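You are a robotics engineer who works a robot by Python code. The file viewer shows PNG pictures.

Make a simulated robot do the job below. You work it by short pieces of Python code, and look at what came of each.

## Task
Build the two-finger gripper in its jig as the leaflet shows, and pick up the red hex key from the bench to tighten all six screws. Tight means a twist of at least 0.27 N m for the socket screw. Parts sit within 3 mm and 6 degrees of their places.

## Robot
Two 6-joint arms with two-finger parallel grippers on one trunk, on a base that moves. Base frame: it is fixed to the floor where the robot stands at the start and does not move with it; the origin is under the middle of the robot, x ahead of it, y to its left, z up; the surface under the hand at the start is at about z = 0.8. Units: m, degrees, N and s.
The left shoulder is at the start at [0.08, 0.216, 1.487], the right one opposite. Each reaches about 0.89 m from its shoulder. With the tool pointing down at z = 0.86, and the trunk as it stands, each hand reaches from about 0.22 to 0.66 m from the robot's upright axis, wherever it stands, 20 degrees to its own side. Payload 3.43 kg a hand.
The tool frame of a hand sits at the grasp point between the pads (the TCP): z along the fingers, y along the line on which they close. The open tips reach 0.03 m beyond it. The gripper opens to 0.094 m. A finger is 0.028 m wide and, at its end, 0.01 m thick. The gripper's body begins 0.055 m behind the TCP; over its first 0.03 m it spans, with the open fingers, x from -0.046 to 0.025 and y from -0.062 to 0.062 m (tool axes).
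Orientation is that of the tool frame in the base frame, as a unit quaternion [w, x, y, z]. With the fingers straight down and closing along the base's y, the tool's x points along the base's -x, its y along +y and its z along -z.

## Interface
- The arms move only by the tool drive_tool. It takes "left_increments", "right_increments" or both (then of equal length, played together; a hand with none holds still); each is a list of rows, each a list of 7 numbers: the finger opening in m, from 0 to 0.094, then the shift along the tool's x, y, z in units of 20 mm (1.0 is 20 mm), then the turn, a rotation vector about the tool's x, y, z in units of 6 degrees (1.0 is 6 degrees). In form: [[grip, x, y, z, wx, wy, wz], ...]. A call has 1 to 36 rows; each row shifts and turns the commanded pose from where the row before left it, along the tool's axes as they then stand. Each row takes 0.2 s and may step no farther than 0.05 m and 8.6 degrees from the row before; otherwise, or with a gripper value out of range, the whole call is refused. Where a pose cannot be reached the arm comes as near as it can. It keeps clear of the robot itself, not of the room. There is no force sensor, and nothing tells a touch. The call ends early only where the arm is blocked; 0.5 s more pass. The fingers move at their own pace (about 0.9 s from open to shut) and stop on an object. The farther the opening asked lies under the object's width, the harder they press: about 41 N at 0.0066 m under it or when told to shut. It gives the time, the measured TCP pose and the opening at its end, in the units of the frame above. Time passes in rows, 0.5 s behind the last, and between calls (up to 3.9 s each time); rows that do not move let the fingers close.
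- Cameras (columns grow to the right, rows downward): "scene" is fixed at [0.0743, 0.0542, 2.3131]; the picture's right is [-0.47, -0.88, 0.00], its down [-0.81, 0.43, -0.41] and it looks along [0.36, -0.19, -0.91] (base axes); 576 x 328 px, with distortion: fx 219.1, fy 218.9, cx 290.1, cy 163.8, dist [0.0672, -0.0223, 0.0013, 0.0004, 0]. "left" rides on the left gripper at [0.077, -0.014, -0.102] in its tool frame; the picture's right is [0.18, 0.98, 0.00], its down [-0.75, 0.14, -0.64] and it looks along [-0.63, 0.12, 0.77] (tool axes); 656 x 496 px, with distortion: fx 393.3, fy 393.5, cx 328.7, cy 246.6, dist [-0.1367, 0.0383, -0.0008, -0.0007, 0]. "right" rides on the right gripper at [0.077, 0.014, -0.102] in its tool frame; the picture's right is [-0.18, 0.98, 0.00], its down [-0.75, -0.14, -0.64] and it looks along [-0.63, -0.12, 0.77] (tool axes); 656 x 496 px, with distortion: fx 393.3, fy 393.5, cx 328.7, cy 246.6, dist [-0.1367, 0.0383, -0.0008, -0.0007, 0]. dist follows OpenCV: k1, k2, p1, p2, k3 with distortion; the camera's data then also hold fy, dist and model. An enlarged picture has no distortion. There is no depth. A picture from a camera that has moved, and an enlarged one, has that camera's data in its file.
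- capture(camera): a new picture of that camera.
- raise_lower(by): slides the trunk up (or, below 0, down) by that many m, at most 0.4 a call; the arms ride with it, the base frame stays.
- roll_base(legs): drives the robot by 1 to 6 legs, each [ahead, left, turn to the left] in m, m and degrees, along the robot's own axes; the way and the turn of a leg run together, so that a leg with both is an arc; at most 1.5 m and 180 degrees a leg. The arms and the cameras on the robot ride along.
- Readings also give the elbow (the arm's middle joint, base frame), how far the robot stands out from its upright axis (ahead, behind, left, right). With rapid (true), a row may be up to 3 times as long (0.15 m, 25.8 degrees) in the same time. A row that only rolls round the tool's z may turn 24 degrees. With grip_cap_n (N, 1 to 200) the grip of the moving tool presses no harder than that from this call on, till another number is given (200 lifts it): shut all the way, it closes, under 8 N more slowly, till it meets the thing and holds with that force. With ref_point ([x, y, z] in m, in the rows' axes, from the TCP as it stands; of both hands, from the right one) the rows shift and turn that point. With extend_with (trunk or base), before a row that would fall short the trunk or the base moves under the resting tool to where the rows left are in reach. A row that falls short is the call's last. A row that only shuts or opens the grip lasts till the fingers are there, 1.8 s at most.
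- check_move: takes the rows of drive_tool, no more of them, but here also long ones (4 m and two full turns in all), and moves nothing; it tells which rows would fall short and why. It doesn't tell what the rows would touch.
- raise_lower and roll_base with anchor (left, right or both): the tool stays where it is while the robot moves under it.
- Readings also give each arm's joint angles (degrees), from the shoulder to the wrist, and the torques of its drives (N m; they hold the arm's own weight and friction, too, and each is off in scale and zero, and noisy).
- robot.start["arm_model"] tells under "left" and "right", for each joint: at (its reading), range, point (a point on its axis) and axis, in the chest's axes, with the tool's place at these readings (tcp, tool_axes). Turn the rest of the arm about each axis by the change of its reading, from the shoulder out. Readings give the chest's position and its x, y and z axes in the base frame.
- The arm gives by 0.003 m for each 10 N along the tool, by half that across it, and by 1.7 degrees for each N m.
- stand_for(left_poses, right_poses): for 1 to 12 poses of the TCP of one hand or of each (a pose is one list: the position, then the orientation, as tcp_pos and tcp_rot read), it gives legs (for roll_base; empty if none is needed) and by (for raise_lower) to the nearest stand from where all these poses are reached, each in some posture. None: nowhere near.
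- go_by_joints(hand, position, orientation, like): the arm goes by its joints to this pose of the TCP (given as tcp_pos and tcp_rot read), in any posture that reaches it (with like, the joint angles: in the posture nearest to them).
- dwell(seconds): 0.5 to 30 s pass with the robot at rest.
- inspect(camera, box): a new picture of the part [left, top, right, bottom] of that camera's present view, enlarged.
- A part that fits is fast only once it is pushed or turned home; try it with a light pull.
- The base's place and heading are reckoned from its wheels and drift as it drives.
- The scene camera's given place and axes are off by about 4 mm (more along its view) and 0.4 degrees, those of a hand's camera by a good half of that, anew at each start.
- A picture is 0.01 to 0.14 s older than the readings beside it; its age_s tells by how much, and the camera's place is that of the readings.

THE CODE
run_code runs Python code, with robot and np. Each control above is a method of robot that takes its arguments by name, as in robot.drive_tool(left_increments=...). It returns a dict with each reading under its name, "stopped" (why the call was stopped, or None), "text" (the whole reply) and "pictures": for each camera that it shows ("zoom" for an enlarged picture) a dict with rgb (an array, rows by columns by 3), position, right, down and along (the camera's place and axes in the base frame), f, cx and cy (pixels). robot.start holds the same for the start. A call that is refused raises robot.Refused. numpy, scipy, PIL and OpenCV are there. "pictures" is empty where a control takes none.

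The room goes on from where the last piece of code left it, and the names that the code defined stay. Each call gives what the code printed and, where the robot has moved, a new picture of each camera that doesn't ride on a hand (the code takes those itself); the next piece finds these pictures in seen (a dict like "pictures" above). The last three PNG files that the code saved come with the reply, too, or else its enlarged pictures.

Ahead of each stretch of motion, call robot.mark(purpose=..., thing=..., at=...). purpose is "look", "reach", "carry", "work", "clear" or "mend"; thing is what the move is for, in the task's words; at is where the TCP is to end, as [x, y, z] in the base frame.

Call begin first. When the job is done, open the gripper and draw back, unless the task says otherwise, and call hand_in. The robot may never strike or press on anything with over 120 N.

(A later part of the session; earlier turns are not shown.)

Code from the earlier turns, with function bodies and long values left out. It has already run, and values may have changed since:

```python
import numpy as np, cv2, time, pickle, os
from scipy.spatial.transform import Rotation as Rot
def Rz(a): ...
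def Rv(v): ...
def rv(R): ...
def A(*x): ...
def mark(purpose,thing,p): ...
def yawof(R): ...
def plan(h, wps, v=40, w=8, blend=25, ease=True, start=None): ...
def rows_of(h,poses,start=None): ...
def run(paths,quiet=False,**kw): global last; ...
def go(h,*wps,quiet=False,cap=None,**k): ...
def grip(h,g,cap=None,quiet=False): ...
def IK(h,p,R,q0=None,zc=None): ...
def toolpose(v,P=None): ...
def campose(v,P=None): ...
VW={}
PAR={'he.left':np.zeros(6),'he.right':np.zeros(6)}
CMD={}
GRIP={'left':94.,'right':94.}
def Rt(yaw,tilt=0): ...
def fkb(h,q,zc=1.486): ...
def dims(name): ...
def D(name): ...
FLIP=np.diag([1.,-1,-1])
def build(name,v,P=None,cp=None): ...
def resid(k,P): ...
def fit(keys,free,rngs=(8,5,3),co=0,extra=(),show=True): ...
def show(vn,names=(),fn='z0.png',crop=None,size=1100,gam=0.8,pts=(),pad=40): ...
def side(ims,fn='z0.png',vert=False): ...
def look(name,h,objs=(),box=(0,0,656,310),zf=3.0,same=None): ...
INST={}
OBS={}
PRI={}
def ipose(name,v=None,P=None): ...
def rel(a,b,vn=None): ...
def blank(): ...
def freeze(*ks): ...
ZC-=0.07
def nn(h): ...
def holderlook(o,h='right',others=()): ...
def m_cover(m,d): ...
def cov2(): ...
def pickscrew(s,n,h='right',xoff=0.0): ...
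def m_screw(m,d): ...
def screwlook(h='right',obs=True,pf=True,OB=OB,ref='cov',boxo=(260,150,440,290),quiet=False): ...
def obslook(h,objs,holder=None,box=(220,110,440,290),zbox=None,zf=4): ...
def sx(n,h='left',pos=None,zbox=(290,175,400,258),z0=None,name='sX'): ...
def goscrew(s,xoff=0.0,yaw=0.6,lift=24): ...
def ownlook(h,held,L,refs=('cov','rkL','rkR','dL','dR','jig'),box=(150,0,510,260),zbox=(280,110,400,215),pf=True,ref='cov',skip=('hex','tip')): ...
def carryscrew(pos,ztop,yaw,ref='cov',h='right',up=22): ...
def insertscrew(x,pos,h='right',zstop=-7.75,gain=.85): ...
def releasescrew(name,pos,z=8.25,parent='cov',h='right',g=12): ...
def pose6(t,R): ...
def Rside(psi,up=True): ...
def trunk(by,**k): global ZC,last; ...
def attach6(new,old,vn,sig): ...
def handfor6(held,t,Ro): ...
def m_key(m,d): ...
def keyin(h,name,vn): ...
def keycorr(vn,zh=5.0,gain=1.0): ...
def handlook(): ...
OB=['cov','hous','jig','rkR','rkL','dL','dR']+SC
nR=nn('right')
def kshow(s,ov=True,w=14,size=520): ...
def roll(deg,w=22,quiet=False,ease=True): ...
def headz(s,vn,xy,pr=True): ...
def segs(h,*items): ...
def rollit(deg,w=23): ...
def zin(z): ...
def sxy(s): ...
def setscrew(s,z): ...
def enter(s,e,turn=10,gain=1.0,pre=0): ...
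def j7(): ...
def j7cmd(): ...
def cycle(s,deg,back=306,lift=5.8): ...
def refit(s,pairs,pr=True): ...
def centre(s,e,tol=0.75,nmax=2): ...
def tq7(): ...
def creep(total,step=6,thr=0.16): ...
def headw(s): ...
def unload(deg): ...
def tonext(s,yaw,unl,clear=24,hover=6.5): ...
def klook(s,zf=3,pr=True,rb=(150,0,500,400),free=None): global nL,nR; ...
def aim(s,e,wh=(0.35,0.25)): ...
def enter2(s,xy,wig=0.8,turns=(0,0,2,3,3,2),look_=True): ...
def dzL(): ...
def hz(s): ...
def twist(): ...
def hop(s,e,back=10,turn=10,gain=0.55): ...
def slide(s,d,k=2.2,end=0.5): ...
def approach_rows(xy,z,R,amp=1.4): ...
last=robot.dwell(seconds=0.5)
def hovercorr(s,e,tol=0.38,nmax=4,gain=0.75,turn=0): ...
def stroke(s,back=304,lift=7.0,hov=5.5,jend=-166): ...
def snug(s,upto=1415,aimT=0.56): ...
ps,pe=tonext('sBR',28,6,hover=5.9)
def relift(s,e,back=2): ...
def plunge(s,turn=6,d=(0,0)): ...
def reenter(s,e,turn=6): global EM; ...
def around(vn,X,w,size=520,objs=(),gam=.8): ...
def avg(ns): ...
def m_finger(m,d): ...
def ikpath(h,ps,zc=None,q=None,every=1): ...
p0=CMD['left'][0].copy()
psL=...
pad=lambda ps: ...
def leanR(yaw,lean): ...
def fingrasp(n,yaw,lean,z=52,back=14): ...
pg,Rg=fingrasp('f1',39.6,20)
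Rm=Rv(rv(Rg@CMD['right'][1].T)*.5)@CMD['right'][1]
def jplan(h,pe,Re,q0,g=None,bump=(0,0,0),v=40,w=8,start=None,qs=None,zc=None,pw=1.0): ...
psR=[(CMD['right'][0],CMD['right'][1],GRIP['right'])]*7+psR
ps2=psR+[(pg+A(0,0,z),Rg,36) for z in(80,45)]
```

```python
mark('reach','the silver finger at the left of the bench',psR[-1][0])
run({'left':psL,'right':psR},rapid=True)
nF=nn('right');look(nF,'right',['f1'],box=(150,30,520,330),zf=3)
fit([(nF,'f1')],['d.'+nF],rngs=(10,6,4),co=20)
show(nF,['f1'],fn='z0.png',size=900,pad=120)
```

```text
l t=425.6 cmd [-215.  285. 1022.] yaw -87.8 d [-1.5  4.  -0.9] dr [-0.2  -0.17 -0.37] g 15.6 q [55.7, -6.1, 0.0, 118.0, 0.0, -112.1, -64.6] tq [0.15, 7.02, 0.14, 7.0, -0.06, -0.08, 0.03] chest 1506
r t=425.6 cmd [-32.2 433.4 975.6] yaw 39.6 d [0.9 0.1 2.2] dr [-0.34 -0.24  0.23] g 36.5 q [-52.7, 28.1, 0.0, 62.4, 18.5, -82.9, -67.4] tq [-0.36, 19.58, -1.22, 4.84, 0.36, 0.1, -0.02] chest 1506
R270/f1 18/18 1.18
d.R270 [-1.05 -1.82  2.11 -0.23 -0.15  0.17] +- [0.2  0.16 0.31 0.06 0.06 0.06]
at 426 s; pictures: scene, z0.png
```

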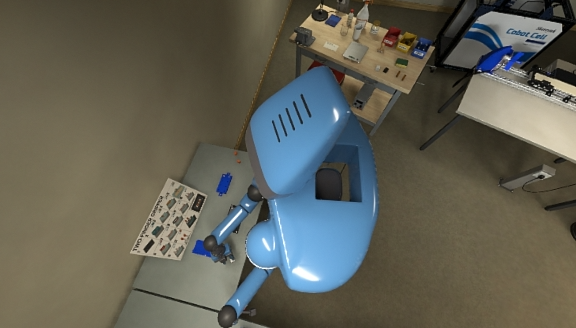

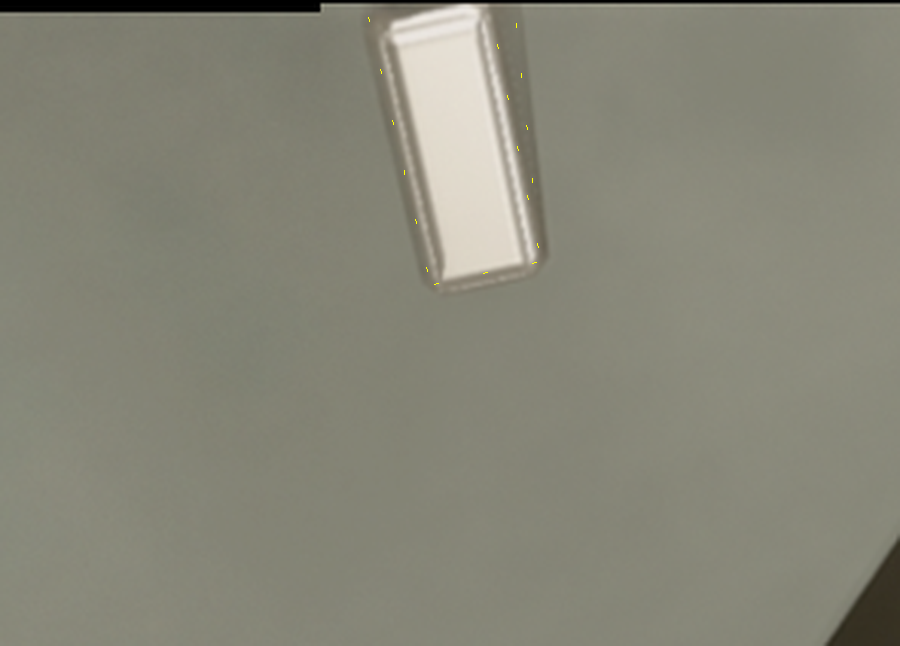

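```python
mark('reach','the silver finger at the left of the bench',pg+A(0,0,65))
trunk(-45);print(ZC,CMD['right'][0],CMD['left'][0])
nF=nn('right');look(nF,'right',['f1'],box=(200,0,460,260),zf=3)
sv=PAR['p.f1'].copy();PRI['p.f1']=(sv.copy(),A(2,2,0,0,0,1))
fit([(nF,'f1')],['d.'+nF,'p.f1'],rngs=(10,6,4),co=20)
show(nF,['f1'],fn='z0.png',size=900,pad=120)
```

```text
l t=426.8 cmd [-215.  285.  977.] yaw -87.8 d [-1.6  3.6  1.6] dr [-0.2  -0.17 -0.37] g 15.6 q [55.7, -6.0, 0.0, 118.3, 0.0, -112.4, -64.6] tq [0.24, 6.85, 0.56, 6.44, -0.05, 0.05, -0.01] chest 1461
r t=426.8 cmd [-32.2 433.4 930.6] yaw 39.6 d [ 2.1 -0.   2.1] dr [-0.19 -0.27  0.09] g 36.5 q [-52.7, 27.9, 0.0, 62.7, 18.5, -83.0, -67.3] tq [-0.5, 20.88, -1.08, 4.05, 0.47, 0.13, -0.08] chest 1461
1.4609999999999999 [-32.1676 433.35   930.588 ] [-215.  285.  977.]
R271/f1 108/112 0.83
d.R271 [ 0.75 -1.07  1.05 -0.17 -0.14  0.12] +- [0.39 0.39 0.22 0.05 0.05 0.06]
p.f1 [-41.52 439.94   0.     0.     0.   130.59] +- [0.42 0.41 0.   0.   0.   0.18]
at 427 s; pictures: scene, z0.png
```

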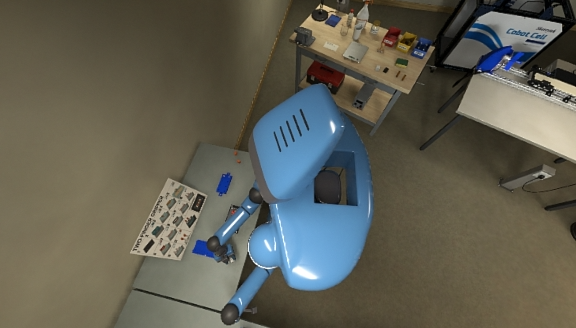

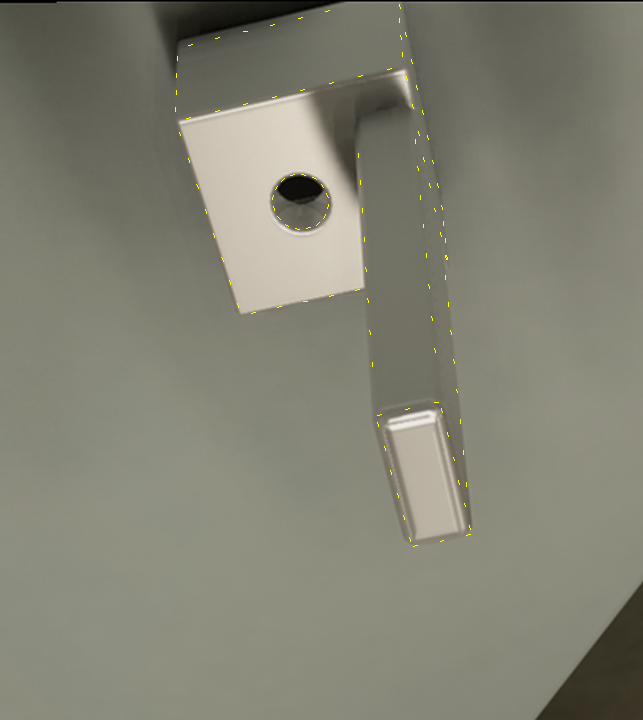

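```python
pg,Rg=fingrasp('f1',40.1,20);pgc=pg-A(.7,-.8,.5)
mark('reach','the silver finger at the left of the bench',pgc)
go('right',dict(p=pgc+A(0,0,35),R=Rg,g=24,v=22),dict(p=pgc,g=18,v=14))
nG=nn('right');look(nG,'right',['f1'],box=(220,40,450,280),zf=3)
fit([(nG,'f1')],['d.'+nG],rngs=(10,6,4),co=20)
t,R=toolpose(VW[nG]);print(np.round(R.T@(pg-t),2))
show(nG,['f1'],fn='z0.png',size=900,pad=120)
```

```text
r t=428.2 cmd [-31.1 435.2 865.1] yaw 40.1 d [ 1.3 -1.4 -0.1] dr [ 0.14 -0.13  0.23] g 18.2 q [-52.7, 31.3, 0.0, 44.9, 19.4, -69.3, -72.7] tq [-0.54, 20.54, -1.45, 4.35, 0.52, 0.05, -0.01] chest 1461
R272/f1 110/111 1.07
d.R272 [ 0.35 -2.28 -0.11  0.27 -0.09  0.17] +- [0.11 0.07 0.12 0.04 0.05 0.06]
[ 0.94 -0.9  -0.98]
at 428 s; pictures: scene, z0.png
```

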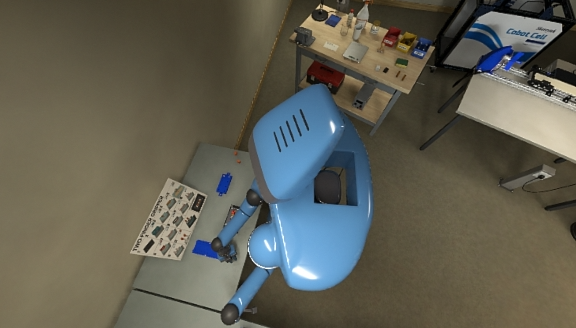

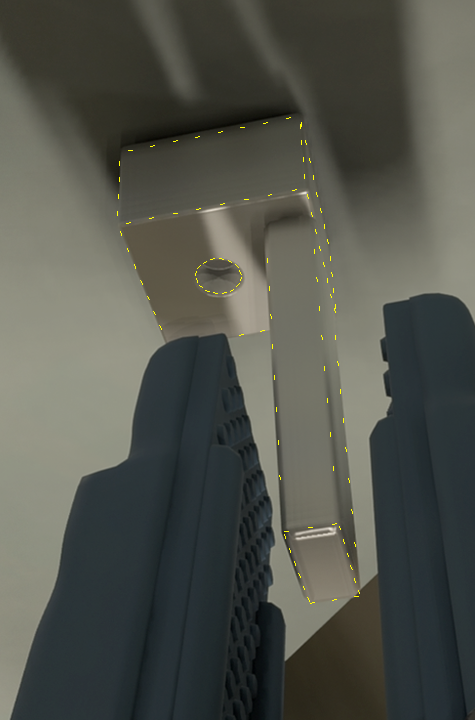

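```python
R=CMD['right'][1];p=CMD['right'][0]+R@A(0.3,-0.75,0)
go('right',dict(p=p,g=12,n=2),ease=False,quiet=True);grip('right',0)
nH=nn('right');look(nH,'right',['f1'],box=(220,40,450,280),zf=4)
sv=PAR['p.f1'].copy();PRI['p.f1']=(sv.copy(),A(1,1,0.2,1,1,1))
fit([(nH,'f1')],['d.'+nH,'p.f1'],rngs=(14,8,5,4),co=20)
show(nH,['f1'],fn='z0.png',size=1200,pad=80)
```

```text
r t=429.4 cmd [-31.4 435.9 865. ] yaw 40.1 d [ 2.8 -1.3  1.4] dr [0.01 0.38 0.19] g 6.0 q [-52.4, 31.2, 0.0, 45.0, 19.9, -69.1, -73.2] tq [-1.4, 20.69, -0.8, 3.39, 0.25, -0.06, 0.06] chest 1461
R273/f1 71/79 0.55
d.R273 [ 0.71 -1.54  0.58 -0.03  0.3   0.17] +- [0.37 0.37 0.21 0.06 0.06 0.06]
p.f1 [-40.35 440.36   0.22   1.55  -2.82 130.24] +- [0.39 0.38 0.18 0.14 0.17 0.16]
at 429 s; pictures: scene, z0.png
```

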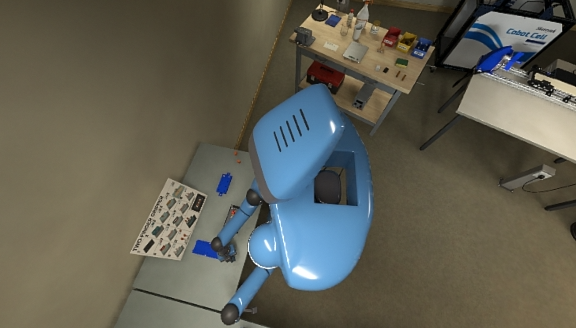

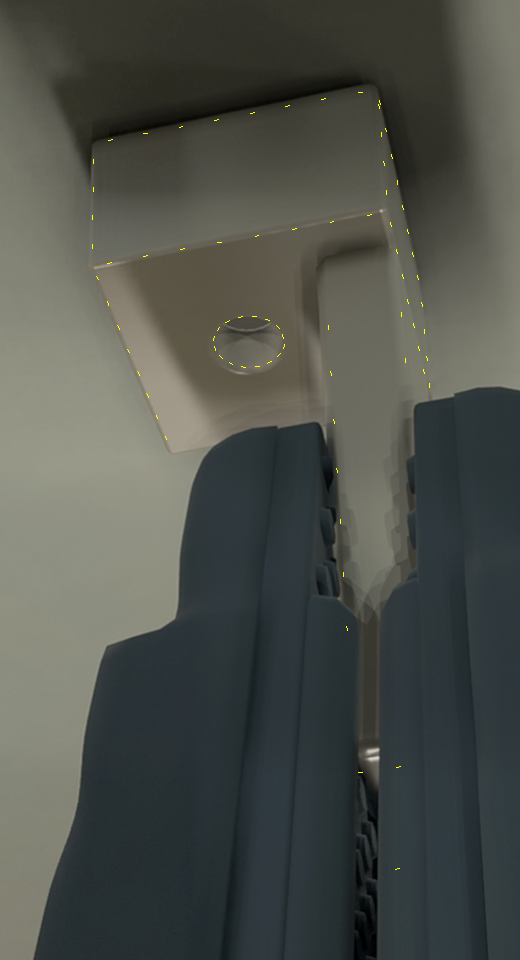

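```python
PAR['p.f1']=sv.copy();PRI['p.f1']=(sv.copy(),A(2,2,0.3,0,0,1))
PRI['m.finger']=(A(14.6,10.6,11.6,15,6.6,0,7.9,65,3.2),A(.5,.5,.5,.5,.5,.3,.5,1,.4));PAR['m.finger']=PRI['m.finger'][0].copy()
vs=['L2','L15','L177','R103','R269','R271','R272']
for v in vs:
    PRI['d.'+v]=(PRI['d.'+v][0],A(1.5,1.5,1,.15,.15,.2))
fit([(v,'f1') for v in vs],['p.f1']+['d.'+v for v in vs],rngs=(8,6),show=False)
fit([(v,'f1') for v in vs],['p.f1','m.finger']+['d.'+v for v in vs],rngs=(6,5,4,3))
side([around(vn,ipose('f1')[0]+A(3,-3,20),30,objs=['f1'],size=620) for vn in('R271','R272','L15')],'z0.png')
side([around(vn,ipose('f1')[0]+A(3,-3,20),30,objs=[],size=750,gam=.65) for vn in('R272',nH)],'z1.png')
```

```text
L2/f1 77/84 0.50; L15/f1 53/96 0.56; L177/f1 106/106 0.31; R103/f1 93/93 0.50; R269/f1 111/111 0.54; R271/f1 107/110 0.53; R272/f1 109/111 0.49
p.f1 [-41.11 439.79  -0.11   0.     0.   130.14] +- [0.65 0.61 0.28 0.   0.   0.12]
m.finger {'xi': 14.49, 'xo': 10.56, 'b': 11.47, 'h': 15.96, 't': 6.57, 'x0': -0.03, 'w': 7.35, 'H': 65.63, 'r': 3.23} +- [0.06 0.05 0.04 0.07 0.05 0.05 0.04 0.14 0.03]
d.L2 [1.46 0.67 0.49 0.04 0.02 0.1 ] +- [0.68 0.68 0.63 0.09 0.09 0.17]
d.L15 [-0.4  -0.43 -0.92 -0.04  0.15  0.05] +- [0.75 0.68 0.51 0.12 0.1  0.15]
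d.L177 [-0.82  0.37  0.69  0.21 -0.15 -0.06] +- [0.84 0.82 0.71 0.11 0.11 0.16]
d.R103 [ 0.54 -0.22  0.38 -0.07  0.1   0.24] +- [1.23 1.07 0.78 0.12 0.1  0.14]
d.R269 [-1.69 -0.19  0.81 -0.07  0.09 -0.06] +- [1.08 1.03 0.71 0.1  0.1  0.14]
d.R271 [ 0.75 -1.62  1.23 -0.12 -0.04  0.03] +- [0.65 0.62 0.46 0.08 0.09 0.15]
d.R272 [ 0.79 -2.24  1.23  0.16 -0.16  0.12] +- [0.62 0.6  0.32 0.08 0.1  0.14]
at 429 s; pictures: z0.png, z1.png
```

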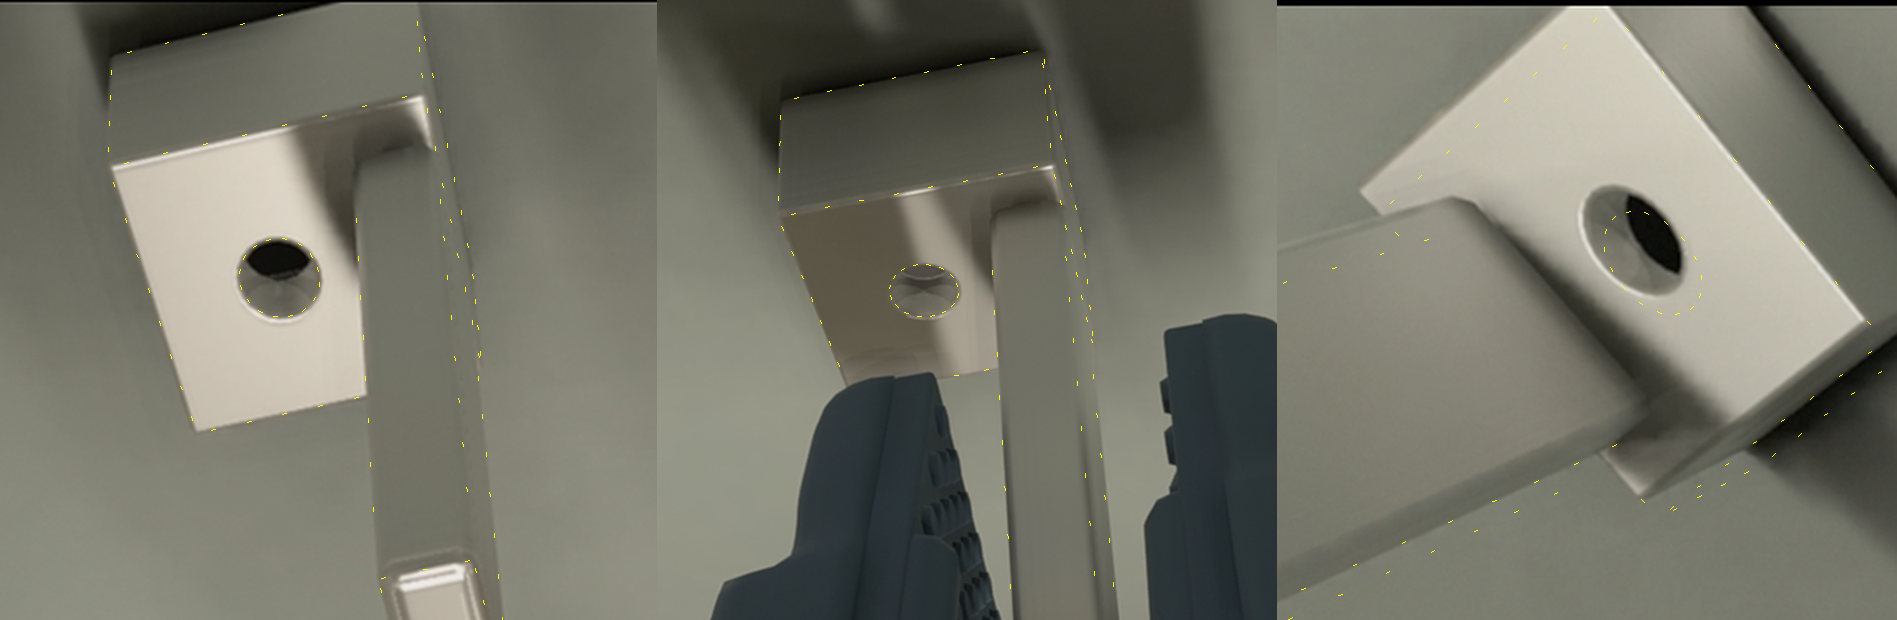

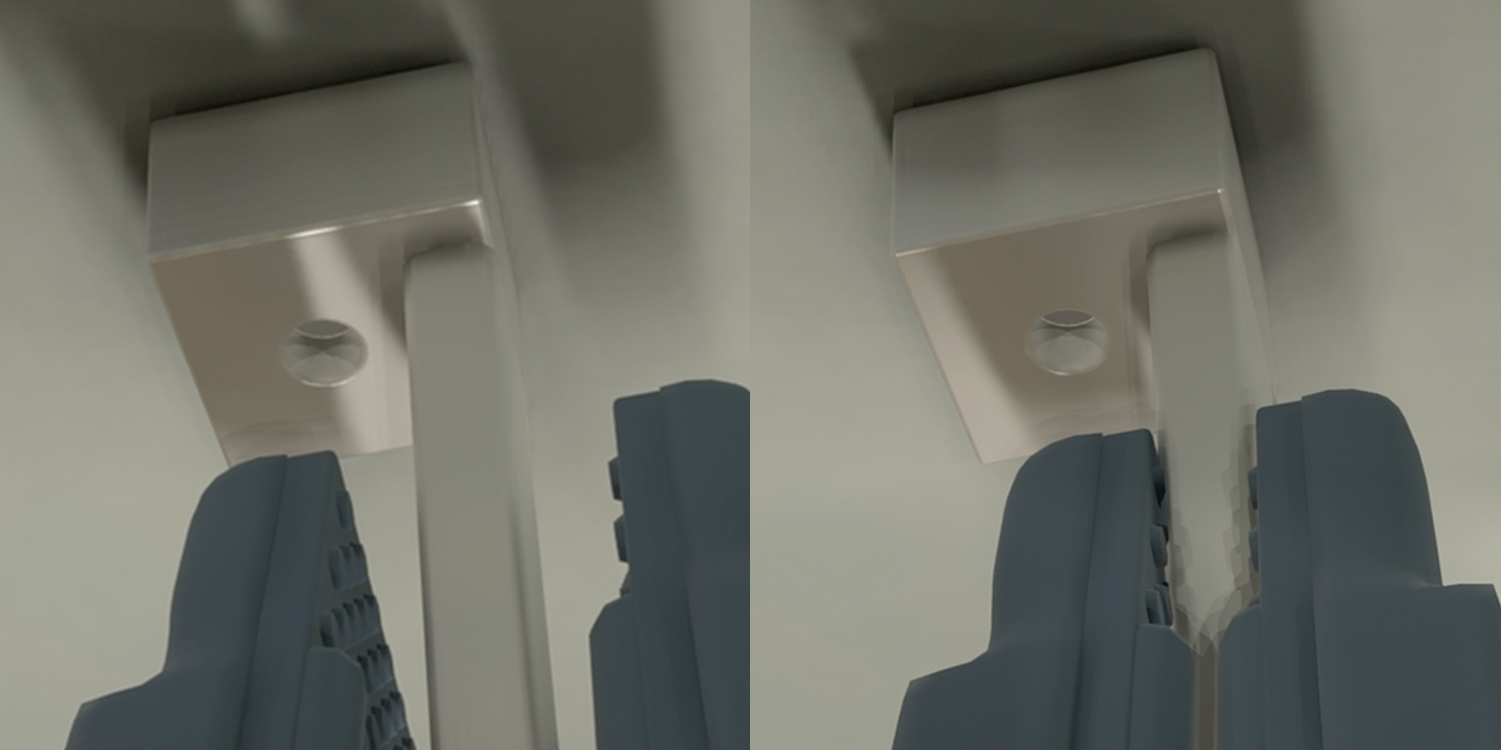

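```python
fit([('L15','f1')],['d.L15'],rngs=(10,6,4),co=30,show=False)
fit([(v,'f1') for v in vs],['p.f1','m.finger']+['d.'+v for v in vs],rngs=(5,4,3))
freeze('m.finger') if False else None
sv=PAR['p.f1'].copy();PRI['p.f1']=(sv.copy(),A(1,1,0.15,1,1,1));VW[nH]['skip']={'f1':('up',)}
PAR['d.'+nH]=PAR['d.R272']+A(0,0,0,0,0,0);PRI['d.'+nH]=(PRI['d.'+nH][0]+(PAR['d.R272']-PRI['d.R272'][0]),A(.4,.4,.3,.1,.1,.1))
fit([(nH,'f1')],['d.'+nH,'p.f1'],rngs=(10,8,5,4),co=20)
print(INST['rkR'],dims(INST['rkR'][0]),np.round(PAR['p.rkR'],2),np.round(PAR['p.rkL'],2),set(build('rkR',VW['L109']).tag))
m=build('rkR',VW['L109']);tg=np.array(m.tag)
for k in set(m.tag): X=np.vstack(m.X)[tg==k];print(k,X.min(0).round(2),X.max(0).round(2))
print(dims('housing'))
```

```text
L2/f1 76/84 0.45; L15/f1 85/92 0.52; L177/f1 106/106 0.36; R103/f1 94/94 0.48; R269/f1 111/111 0.52; R271/f1 107/110 0.54; R272/f1 109/111 0.34
p.f1 [-41.34 439.62  -0.11   0.     0.   129.96] +- [0.64 0.6  0.28 0.   0.   0.12]
m.finger {'xi': 14.46, 'xo': 10.59, 'b': 11.49, 'h': 15.96, 't': 6.59, 'x0': -0.06, 'w': 7.33, 'H': 65.64, 'r': 3.23} +- [0.05 0.05 0.03 0.06 0.05 0.05 0.03 0.14 0.02]
d.L2 [ 1.12  0.57  0.6  -0.   -0.01  0.03] +- [0.67 0.68 0.62 0.09 0.09 0.17]
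d.L15 [ 0.51  0.27 -1.82 -0.14  0.32  0.22] +- [0.73 0.65 0.43 0.11 0.08 0.14]
d.L177 [-0.84  0.27  0.93  0.21 -0.15 -0.07] +- [0.83 0.82 0.7  0.11 0.11 0.16]
d.R103 [ 0.49 -0.32  0.43 -0.06  0.1   0.24] +- [1.23 1.07 0.78 0.12 0.1  0.14]
d.R269 [-1.73 -0.36  0.82 -0.06  0.1  -0.06] +- [1.07 1.03 0.71 0.1  0.1  0.14]
d.R271 [ 0.65 -1.61  1.69 -0.14 -0.07 -0.  ] +- [0.65 0.62 0.46 0.08 0.09 0.15]
d.R272 [ 0.56 -2.37  1.3   0.16 -0.18  0.13] +- [0.62 0.6  0.32 0.08 0.1  0.15]
R273/f1 64/66 0.22
d.R273 [ 0.71 -1.74  1.52 -0.03  0.27  0.11] +- [0.37 0.37 0.19 0.1  0.1  0.1 ]
p.f1 [-40.8  439.8   -0.09   0.69  -0.79 130.57] +- [0.4  0.39 0.14 0.2  0.21 0.18]
('rack', 'hous') {'px': 8.53, 'py': 7.79, 'ph': 29.82, 'r': 3.09, 'hx': 2.11, 'L': 49.55, 'yb': 20.15, 'yr': 14.38, 'bh': 11.57, 'x0': 14.43, 'pt': 6.26, 'w0': 1.8, 'w1': 0.53, 'yt': 10.39} [30.07 -0.44 40.19  0.38  0.01 -0.52] [-29.94  -0.22  39.92   0.28  -0.72 180.76] {'post', 'teeth', 'hole', 'bar'}
post [-8.53 -7.79  0.  ] [ 8.53  7.79 29.82]
teeth [-47.21 -13.01  11.57] [-12.95 -10.39  11.57]
hole [-0.98 -3.09 29.82] [ 5.2   3.09 29.82]
bar [-49.55 -20.15   0.  ] [  8.53 -14.38  11.57]
{'a': 60.12, 'b': 29.06, 'h': 52.18, 'pa': 47.07, 'pb': 21.04, 'pd': 13.99, 'mr': 13.06, 'hx': 53.6, 'hy': 21.05, 'r1': 2.64, 'r2': 3.24}
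at 429 s; pictures: none, as the robot has not moved
```

```python
PAR['p.f1'][3:5]=0;PRI['p.f1']=(PAR['p.f1'].copy(),A(1,1,.1,.25,.25,.5));fit([(nH,'f1')],['p.f1'],rngs=(5,3))
attach6('fH','f1',nH,(.3,.3,.3,.3,.3,.3));print(np.round(PAR['p.fH'],2))
def postpose(rk,dz):
    t,R=ipose(rk);tc,Rc=ipose('hous');y=yawof(R)
    return t+R@A(2.1,0,29.82+dz),Rz(y)
t,Ro=postpose('rkR',12);pe,Re=handfor6('fH',t,Ro);print(t,pe,yawof(Re),Re[:,2])
p0=CMD['right'][0];tr=yawof(Re)-yawof(CMD['right'][1])
ps=plan('right',[dict(p=p0+A(0,0,22),v=14),dict(p=A(25,460,955),turn=[0,0,tr*.3]),dict(p=A(130,495,968),turn=[0,0,tr*.35]),dict(p=pe+A(-12,-2,8),R=Re),dict(p=pe,v=12)],w=10)
ikpath('right',ps);print(robot.check_move(right_increments=rows_of('right',ps))['text'])
def heldpos(n,p,R):
    x=PAR['p.'+n];return p+R@FLIP@x[:3]
print([np.round(heldpos('fH',p,R)).astype(int).tolist() for p,R,g in ps])
```

```text
R273/f1 62/66 0.17
p.f1 [-40.9  439.72  -0.07   0.1   -0.07 130.7 ] +- [0.07 0.05 0.09 0.15 0.16 0.14]
[ 18.89  10.64 -63.55  -0.07 -20.32  90.48]
Traceback (most recent call last):
  File "code180", line 6, in <module>
    t,Ro=postpose('rkR',12);pe,Re=handfor6('fH',t,Ro);print(t,pe,yawof(Re),Re[:,2])
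                                                                 ~~~~~^^^^
TypeError: string indices must be integers, not 'tuple'
at 429 s; pictures: none, as the robot has not moved
```

```python
def hand4(n,t,Ro):
    x=PAR['p.'+n];Rl=Rv([x[3],x[4],0])@Rz(x[5]);Q=Ro@Rl.T;return t-Q@x[:3],Q@FLIP
t,Ro=postpose('rkR',12);pe,Re=hand4('fH',t,Ro);print(t,pe,yawof(Re),Re[:,2],handfor6('fH',t,Ro)['p'])
p0=CMD['right'][0];tr=yawof(Re)-yawof(CMD['right'][1])
ps=plan('right',[dict(p=p0+A(0,0,22),v=14),dict(p=A(25,460,955),turn=[0,0,tr*.3]),dict(p=A(130,495,968),turn=[0,0,tr*.35]),dict(p=pe+A(-12,-2,8),R=Re),dict(p=pe,v=12)],w=10)
ikpath('right',ps);print(robot.check_move(right_increments=rows_of('right',ps))['text'])
def heldpos(n,p,R):
    x=PAR['p.'+n];return p+R@FLIP@x[:3]
print([np.round(heldpos('fH',p,R)).astype(int).tolist() for p,R,g in ps])
```

```text
[227.1273 515.9754 889.532 ] [216.3315 511.808  955.671 ] -90.93868915759383 [ 0.007   0.3472 -0.9378] [216.3315 511.808  955.671 ]
right 18 worst 0 min [-52.4  -2.7   0.   45.1 -17.  -95.  -72.8] max [-43.6  31.5   0.  108.5  19.6 -69.7  53.4] maxstep [ 1.  4.  0. 10.  3.  3. 11.]
every row is in reach
[[-41, 442, 803], [-40, 442, 814], [-33, 446, 829], [-19, 453, 846], [-3, 460, 863], [13, 467, 879], [33, 475, 889], [57, 482, 893], [82, 490, 896], [106, 497, 899], [129, 503, 901], [149, 507, 901], [167, 509, 900], [184, 511, 899], [201, 513, 898], [216, 514, 895], [224, 515, 892], [227, 516, 890]]
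at 429 s; pictures: scene
```

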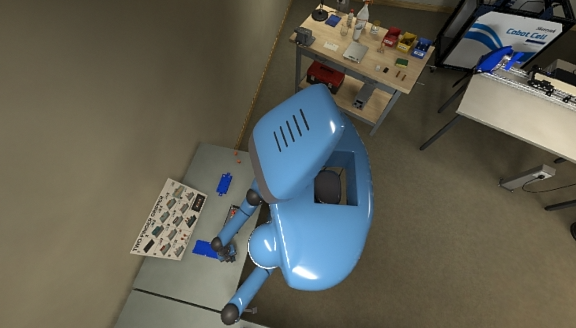

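```python
mark('carry','the silver finger onto the right rack post',pe)
run({'right':ps},rapid=True)
def flook(held,rk,box=(130,0,560,280),zf=3.5,sig=(.25,.25,.25,.3,.3,.3),pr=True,skipup=True):
    global nR
    objs=list(OB)+[held]
    nR=nn('right');v=look(nR,'right',objs,box=box,zf=zf);v['skip']=dict(VW['L109']['skip'])
    for n in objs:
        if INST[n][0]=='screw': v['skip'][n]=('hex','tip')
    if skipup and INST[held][0]=='finger': v['skip'][held]=('up',)
    ks=[(nR,o) for o in objs if o!=held]
    PRI['p.hous']=(PAR['p.hous'].copy(),A(.4,.4,.01,.01,.01,.3));PRI['p.'+held]=(PAR['p.'+held].copy(),A(*sig))
    fit(ks,['d.'+nR],rngs=(10,6),co=12,show=False)
    fr=['d.'+nR,'p.hous','p.'+held]
    if rk and INST[rk][0]=='rack': PRI['p.'+rk]=(PAR['p.'+rk].copy(),A(.4,.3,.05,.2,.2,.4));fr.append('p.'+rk)
    fit(ks+[(nR,held)],fr,rngs=(6,4,3),show=False)
    if pr:
        print('; '.join(f"{k[1]} {len(OBS[k]['idx'])} {np.median(abs(resid(k,PAR))):.2f}" for k in ks+[(nR,held)] if k in OBS and len(OBS[k]['idx'])))
        for f in fr: print(' ',f,np.round(PAR[f],2))
    v.pop('gi',None)
    return rel(held,rk,nR) if rk else None
r_=flook('fH','rkR');print('finger in rack frame',np.round(r_-A(2.1,0,29.82,0,0,0),2))
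show(nR,['fH','rkR','rkL','cov','dR','sFR','sBR'],fn='z0.png',size=1400)
```

```text
r t=433.5 cmd [216.3 511.8 955.7] yaw -90.9 d [ 1.  -0.   0.1] dr [0.05 0.26 0.21] g 6.0 q [-43.7, -3.0, 0.0, 108.9, -16.6, -93.7, 52.4] tq [-0.18, 9.4, -0.78, 3.83, -0.21, 0.24, -0.07] chest 1461
cov 105 1.23; hous 1 3.41; jig 23 0.20; rkR 16 0.47; rkL 50 1.43; dL 39 0.56; dR 26 1.35; sFR 44 0.78; sBR 23 1.61; sFL 19 1.46; sBL 42 0.80; fH 66 0.75
  d.R274 [-0.21 -1.39  0.68  0.06 -0.    0.14]
  p.hous [-0.17  0.41  7.25 -0.1  -0.02 -0.44]
  p.fH [ 19.24  10.64 -63.06  -0.53 -20.93  90.32]
  p.rkR [29.71 -0.61 40.19  0.43 -0.11 -0.5 ]
finger in rack frame [ 0.1  -1.77 13.03 -0.91  0.53 -0.11]
at 433 s; pictures: scene, z0.png
```

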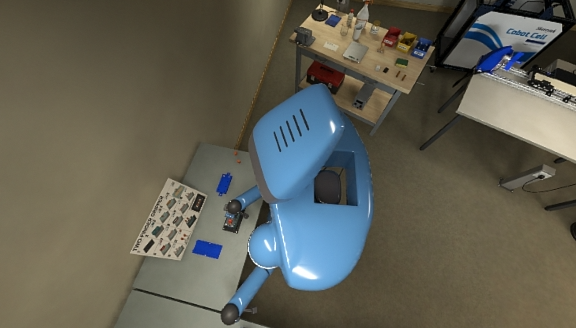

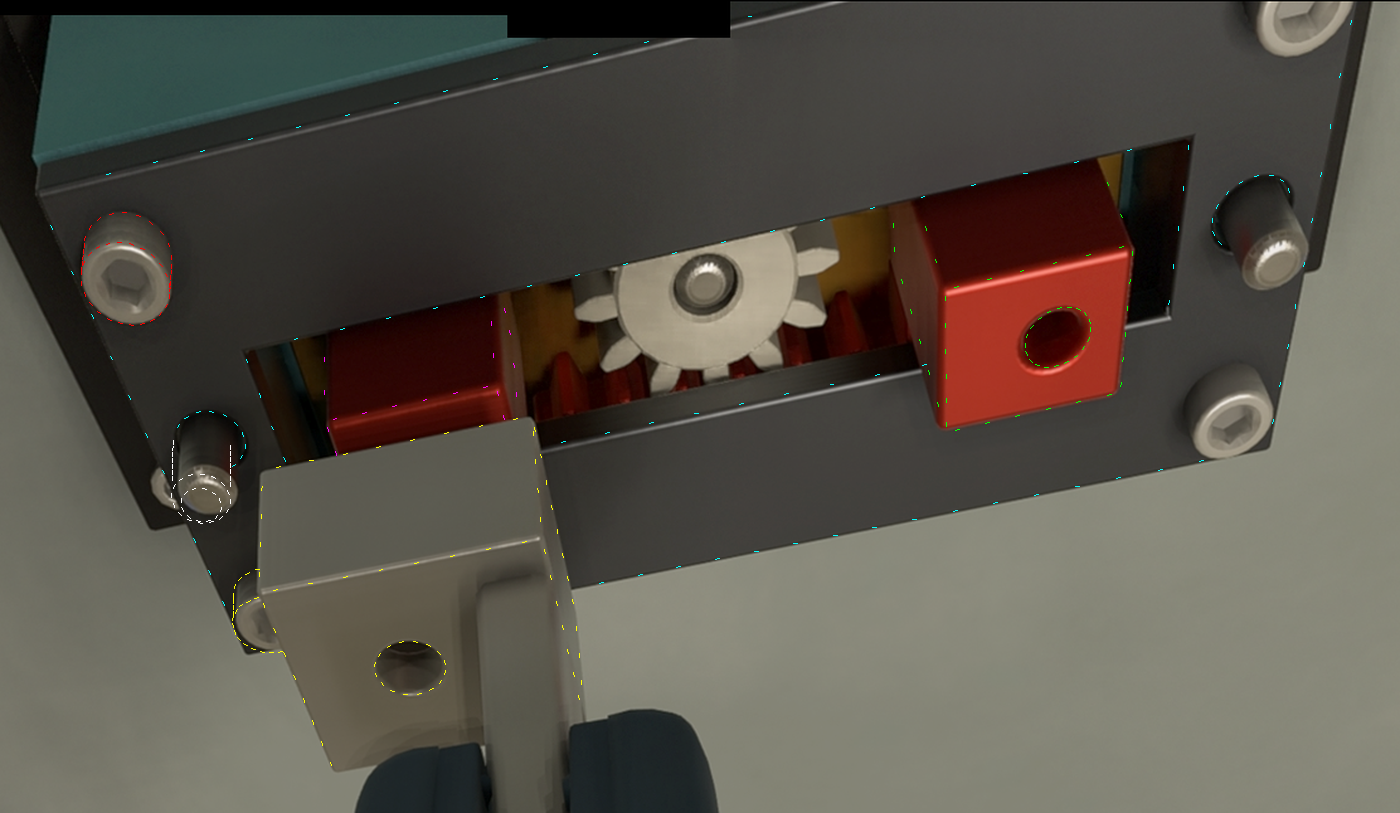

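```python
PAR['p.hous'][2:5]=(7.11,-.03,-.01)
def flook(held,rk,box=(130,0,560,280),zf=3.5,sig=(.15,.25,.15,.2,.2,.3),pr=True,skipup=True,new=True,rkfree=True):
    global nR
    objs=list(OB)+[held]
    if new:
        nR=nn('right');v=look(nR,'right',objs,box=box,zf=zf);v['skip']=dict(VW['L109']['skip'])
    v=VW[nR]
    for n in objs:
        if INST[n][0]=='screw': v['skip'][n]=('hex','tip')
    if skipup and INST[held][0]=='finger': v['skip'][held]=('up',)
    ks=[(nR,o) for o in objs if o not in(held,'dL','dR')]
    PRI['p.hous']=(PAR['p.hous'].copy(),A(.4,.4,0,0,0,.3));PRI['p.'+held]=(PAR['p.'+held].copy(),A(*sig))
    fit(ks,['d.'+nR],rngs=(10,6),co=12,show=False)
    fr=['d.'+nR,'p.hous','p.'+held]
    for k in('rkL','rkR'):
        if rkfree and k in objs: PRI['p.'+k]=(PAR['p.'+k].copy(),A(.3,.15,0,0,0,.3));fr.append('p.'+k)
    fit(ks+[(nR,held)],fr,rngs=(6,4,3),show=False)
    if pr:
        print('; '.join(f"{k[1]} {len(OBS[k]['idx'])} {np.median(abs(resid(k,PAR))):.2f}" for k in ks+[(nR,held)] if k in OBS and len(OBS[k]['idx'])))
        for f in fr: print(' ',f,np.round(PAR[f],2))
    v.pop('gi',None)
    return rel(held,rk,nR) if rk else None
PAR['p.fH']=A(18.89,10.64,-63.55,-0.07,-20.32,90.48);PAR['p.rkR']=A(30.07,-.44,40.19,.38,.01,-.52)
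r_=flook('fH','rkR',new=False)-A(2.1,0,29.82,0,0,0);print('finger in rack frame',np.round(r_,2))
def fmove(held,rk,dz,gain=1.0,**k):
    t,Ro=postpose(rk,dz);pe,Re=hand4(held,t,Ro);d=PAR['d.'+nR]
    return pe-gain*d[:3],Rv(-gain*d[3:])@Re
pe,Re=fmove('fH','rkR',3.0);print(pe-CMD['right'][0],rv(Re@CMD['right'][1].T))
go('right',dict(p=pe,R=Re,n=3),ease=False)
r_=flook('fH','rkR')-A(2.1,0,29.82,0,0,0);print('finger in rack frame',np.round(r_,2))
show(nR,['fH','rkR','sFR'],fn='z0.png',size=1100,pad=60)
```

```text
cov 103 0.88; hous 3 2.42; jig 23 0.24; rkR 16 0.40; rkL 53 1.02; sFR 44 0.64; sBR 22 1.44; sFL 17 0.73; sBL 44 0.63; fH 66 1.00
  d.R274 [ 0.46 -1.01  0.22  0.05  0.17  0.16]
  p.hous [ 0.15  0.63  7.11 -0.03 -0.01 -0.5 ]
  p.fH [ 19.12  10.68 -63.29  -0.43 -20.73  90.33]
  p.rkL [-29.58  -0.08  39.92   0.28  -0.72 180.11]
  p.rkR [29.92 -0.61 40.19  0.38  0.01 -0.48]
finger in rack frame [-0.01 -1.34 12.51 -0.73  0.47 -0.09]
[-0.5917  0.9737 -9.6237] [ 0.3543 -0.5261  0.0908]
r t=434.4 cmd [215.7 512.8 946. ] yaw -90.7 d [2.2 0.  0.9] dr [-0.19  0.21  0.12] g 6.0 q [-43.8, -2.8, 0.0, 107.0, -17.0, -92.4, 52.7] tq [-0.22, 10.16, -0.81, 4.58, -0.3, 0.22, 0.05] chest 1461
cov 106 0.94; hous 4 2.26; jig 21 0.21; rkR 5 0.35; rkL 53 0.89; sFR 44 0.59; sBR 30 1.60; sFL 28 0.75; sBL 45 0.86; fH 66 0.78
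  d.R275 [ 0.3  -0.69  0.41 -0.15  0.16  0.13]
  p.hous [ 0.17  0.54  7.11 -0.03 -0.01 -0.5 ]
  p.fH [ 19.23  10.61 -63.12  -0.49 -20.98  90.16]
  p.rkL [-29.58  -0.07  39.92   0.28  -0.72 179.6 ]
  p.rkR [29.59 -0.59 40.19  0.38  0.01 -0.51]
finger in rack frame [ 0.06 -0.01  3.3  -0.82  0.   -0.14]
at 434 s; pictures: scene, z0.png
```

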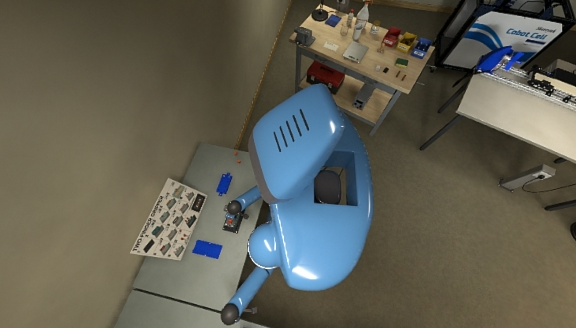

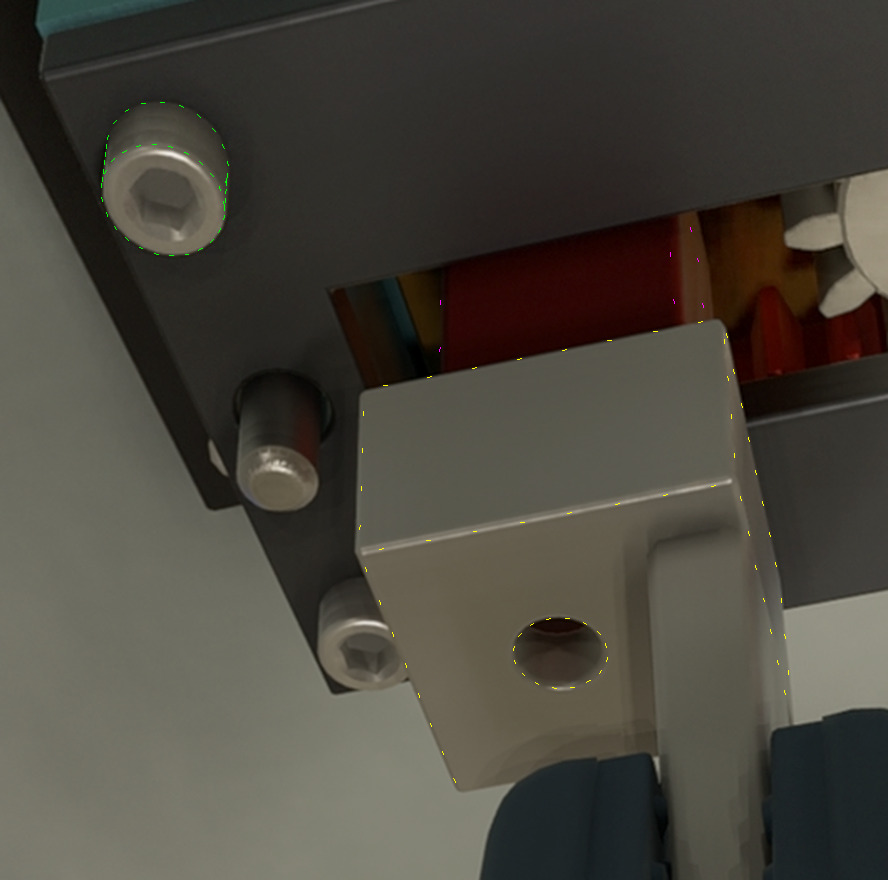

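```python
def dzR(): return fkb('right',last['right_joint angles'],ZC)[0]-CMD['right'][0]
print(dzR())
go('right',dict(p=CMD['right'][0]+A(0,0,-8),n=4),ease=False);print(dzR())
r_=flook('fH','rkR',rkfree=False)-A(2.1,0,29.82,0,0,0);print('finger in rack frame',np.round(r_,2))
show(nR,['fH','rkR','sFR'],fn='z0.png',size=900,pad=60)
```

```text
[-0.0198 -0.9126  1.4589]
r t=435.4 cmd [215.7 512.8 938. ] yaw -90.7 d [ 1.2 -0.5  7.3] dr [0.03 0.11 0.15] g 6.0 q [-43.9, -2.9, 0.0, 106.4, -17.2, -91.7, 53.0] tq [-1.43, 5.96, -0.48, 0.16, 0.82, 0.14, 0.21] chest 1460
[-0.0025 -0.8587  5.7852]
cov 108 0.74; hous 4 2.52; jig 21 0.21; rkR 3 0.26; rkL 54 0.86; sFR 44 0.55; sBR 32 1.64; sFL 36 0.70; sBL 45 0.81; fH 66 0.78
  d.R276 [ 0.27 -0.82  5.83  0.1   0.1   0.11]
  p.hous [ 0.08  0.68  7.11 -0.03 -0.01 -0.49]
  p.fH [ 19.32  10.64 -62.95  -0.56 -21.13  90.21]
finger in rack frame [ 0.23 -0.17  0.87 -0.73  0.01 -0.11]
at 435 s; pictures: scene, z0.png
```

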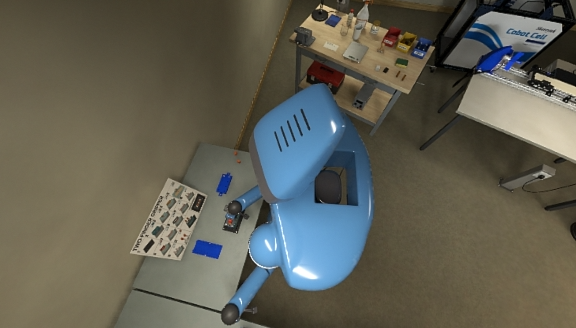

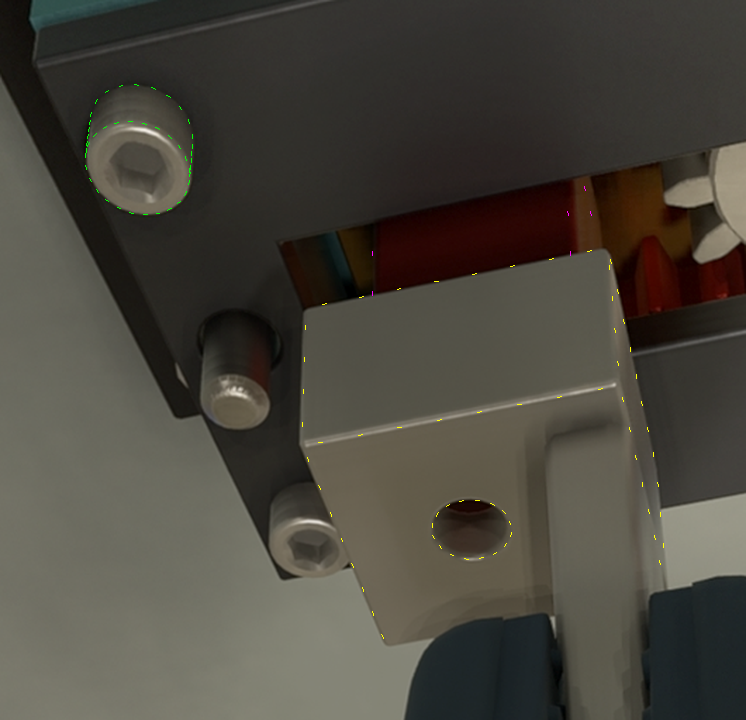

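```python
v=VW[nR];c,Q=campose(v);t,Ro=ipose('fH',v);ray=(t+Ro@A(-2,0,8)-c);ray/=-ray[2]
t2=t+ray*0.85;tp,Rp=toolpose(v);PAR['p.fH'][:3]=(Rp@FLIP).T@(t2-tp)
print(np.round(ray,2),np.round(PAR['p.fH'],2),np.round(rel('fH','rkR',nR)-A(2.1,0,29.82,0,0,0),2))
r_=rel('fH','rkR',nR)-A(2.1,0,29.82,0,0,0)
p=CMD['right'][0]+A(-r_[0],-r_[1],0)*.9+A(0,0,6.3);Rn=Rv([0.4,0,0.1])@CMD['right'][1]
p=p+ (CMD['right'][1]-Rn)@FLIP@PAR['p.fH'][:3]
mark('mend','the silver finger onto the right rack post',p)
go('right',dict(p=p,R=Rn,n=3),ease=False);print(dzR())
r_=flook('fH','rkR',rkfree=False,sig=(0,.2,0,0,0,.2))-A(2.1,0,29.82,0,0,0);print('finger in rack frame',np.round(r_,2))
show(nR,['fH','rkR','sFR'],fn='z0.png',size=900,pad=60)
```

```text
[ 0.19  0.87 -1.  ] [ 18.92  10.78 -64.01  -0.56 -21.13  90.21] [ 0.39  0.57  0.02 -0.73  0.01 -0.11]
r t=436.4 cmd [215.4 511.8 944.3] yaw -90.6 d [ 0.5 -1.4  1.1] dr [-0.37  0.11  0.06] g 6.0 q [-44.1, -3.1, 0.0, 106.9, -17.3, -92.0, 53.1] tq [-1.08, 10.07, -0.61, 4.58, -0.3, 0.16, 0.07] chest 1460
[ 0.8615 -1.4315  1.2083]
cov 108 0.88; hous 4 2.64; jig 21 0.22; rkR 1 2.59; rkL 53 1.03; sFR 44 0.56; sBR 32 1.67; sFL 39 0.80; sBL 45 0.74; fH 64 0.90
  d.R277 [ 0.55 -1.04  0.38 -0.22  0.1   0.02]
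  p.hous [ 0.08  0.53  7.11 -0.03 -0.01 -0.5 ]
  p.fH [ 18.92  10.76 -64.01  -0.56 -21.13  90.24]
finger in rack frame [ 0.32 -0.39  0.85 -0.64  0.01 -0.06]
at 436 s; pictures: scene, z0.png
```

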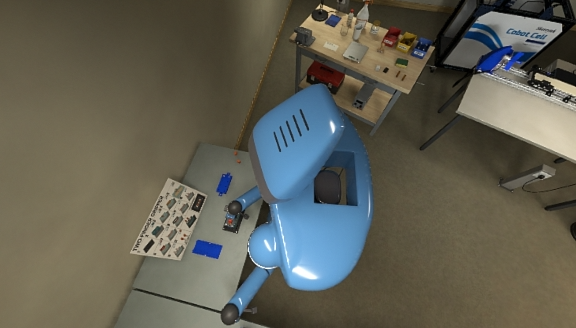

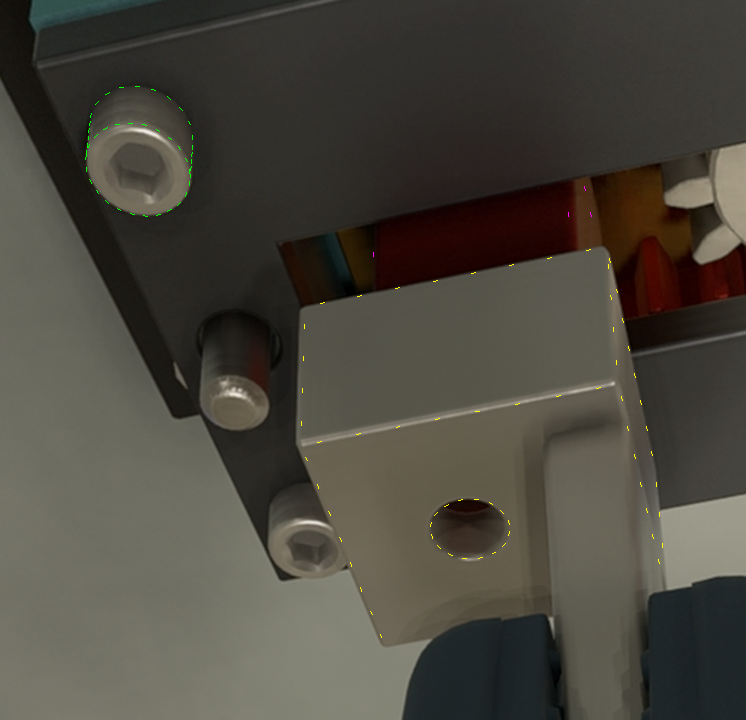

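```python
p=CMD['right'][0]+A(-.25,.25,0)
mark('carry','the silver finger onto the right rack post',p+A(0,0,-12))
go('right',dict(p=p+A(0,0,-.4),n=1),dict(p=p+A(0,0,-5.5),n=3),ease=False,blend=1);print(dzR())
r_=flook('fH','rkR',rkfree=False,sig=(0,.2,0,0,0,.2))-A(2.1,0,29.82,0,0,0);print('finger in rack frame',np.round(r_,2))
show(nR,['fH','rkR','sFR'],fn='z0.png',size=900,pad=60)
```

```text
r t=437.4 cmd [215.1 512.  938.8] yaw -90.6 d [ 1.5 -0.2  5.1] dr [-0.12  0.12  0.06] g 6.0 q [-44.1, -2.9, 0.0, 106.4, -17.5, -91.6, 53.2] tq [-1.45, 6.74, -0.03, 0.77, 0.55, -0.08, 0.19] chest 1461
[ 0.0237 -0.0631  5.4049]
cov 107 0.83; hous 4 2.43; jig 21 0.24; rkR 5 0.99; rkL 53 0.95; sFR 44 0.65; sBR 37 1.41; sFL 36 0.85; sBL 44 0.78; fH 64 0.85
  d.R278 [ 0.39 -0.24  5.06 -0.03  0.06 -0.  ]
  p.hous [ 0.08  0.76  7.11 -0.03 -0.01 -0.5 ]
  p.fH [ 18.92  10.75 -64.01  -0.56 -21.13  90.25]
finger in rack frame [-0.07  0.65  0.04 -0.45 -0.03 -0.07]
at 437 s; pictures: scene, z0.png
```

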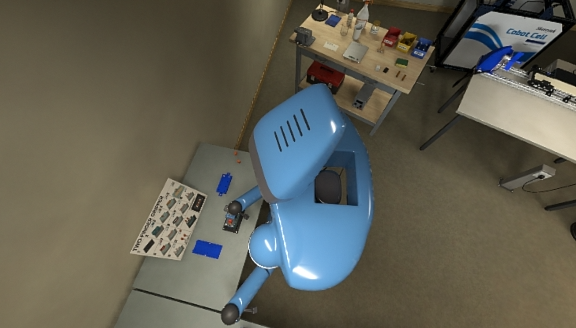

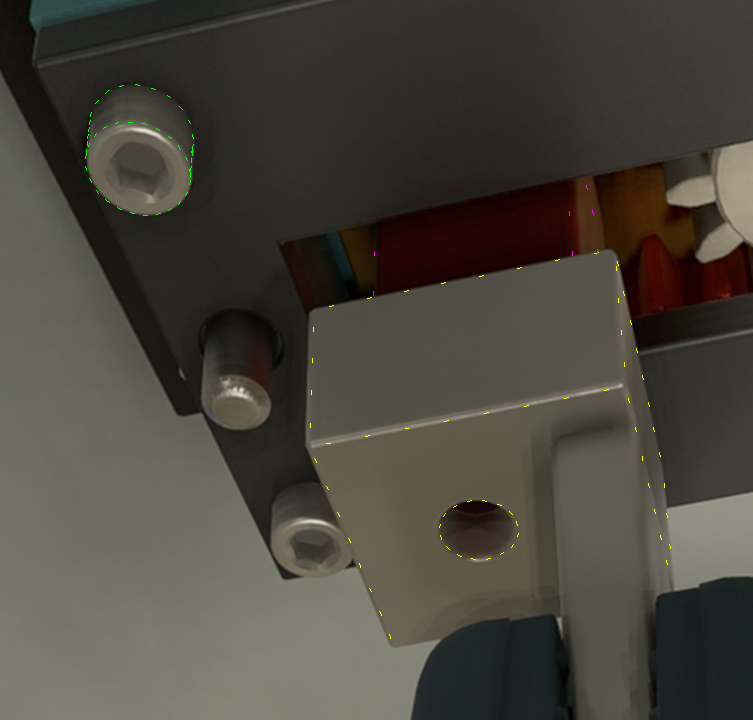

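```python
p0=CMD['right'][0].copy();R=CMD['right'][1]
ps=[(p0+A(0,dv,dz),R,0) for dv,dz in((-.3,2.2),(-.7,3.5),(-1.3,3.4),(-1.9,3.1),(-2.0,2.4),(-1.5,1.2),(-1.0,0))]
mark('mend','the silver finger onto the right rack post',ps[-1][0])
run({'right':ps});print(dzR())
r_=flook('fH','rkR',rkfree=False,sig=(0,.2,0,0,0,.2))-A(2.1,0,29.82,0,0,0);print('finger in rack frame',np.round(r_,2))
show(nR,['fH','rkR','sFR'],fn='z0.png',size=900,pad=60)
```

```text
r t=438.9 cmd [215.1 511.  938.8] yaw -90.6 d [ 0.7 -0.   4.2] dr [0.41 0.15 0.01] g 6.0 q [-44.6, -3.2, 0.0, 106.6, -18.0, -91.4, 53.7] tq [-1.29, 6.7, -0.94, 1.36, 0.56, -0.09, 0.08] chest 1461
[-0.0096 -0.9512  5.367 ]
cov 109 0.88; hous 4 2.72; jig 19 0.19; rkR 1 0.16; rkL 54 0.91; sFR 44 0.63; sBR 38 1.50; sFL 41 0.87; sBL 45 0.76; fH 64 0.82
  d.R279 [-0.02 -0.79  4.85  0.48  0.03 -0.03]
  p.hous [ 0.04  0.75  7.11 -0.03 -0.01 -0.47]
  p.fH [ 18.92  10.76 -64.01  -0.56 -21.13  90.23]
finger in rack frame [-0.38 -0.33 -0.1   0.06 -0.05 -0.15]
at 439 s; pictures: scene, z0.png
```

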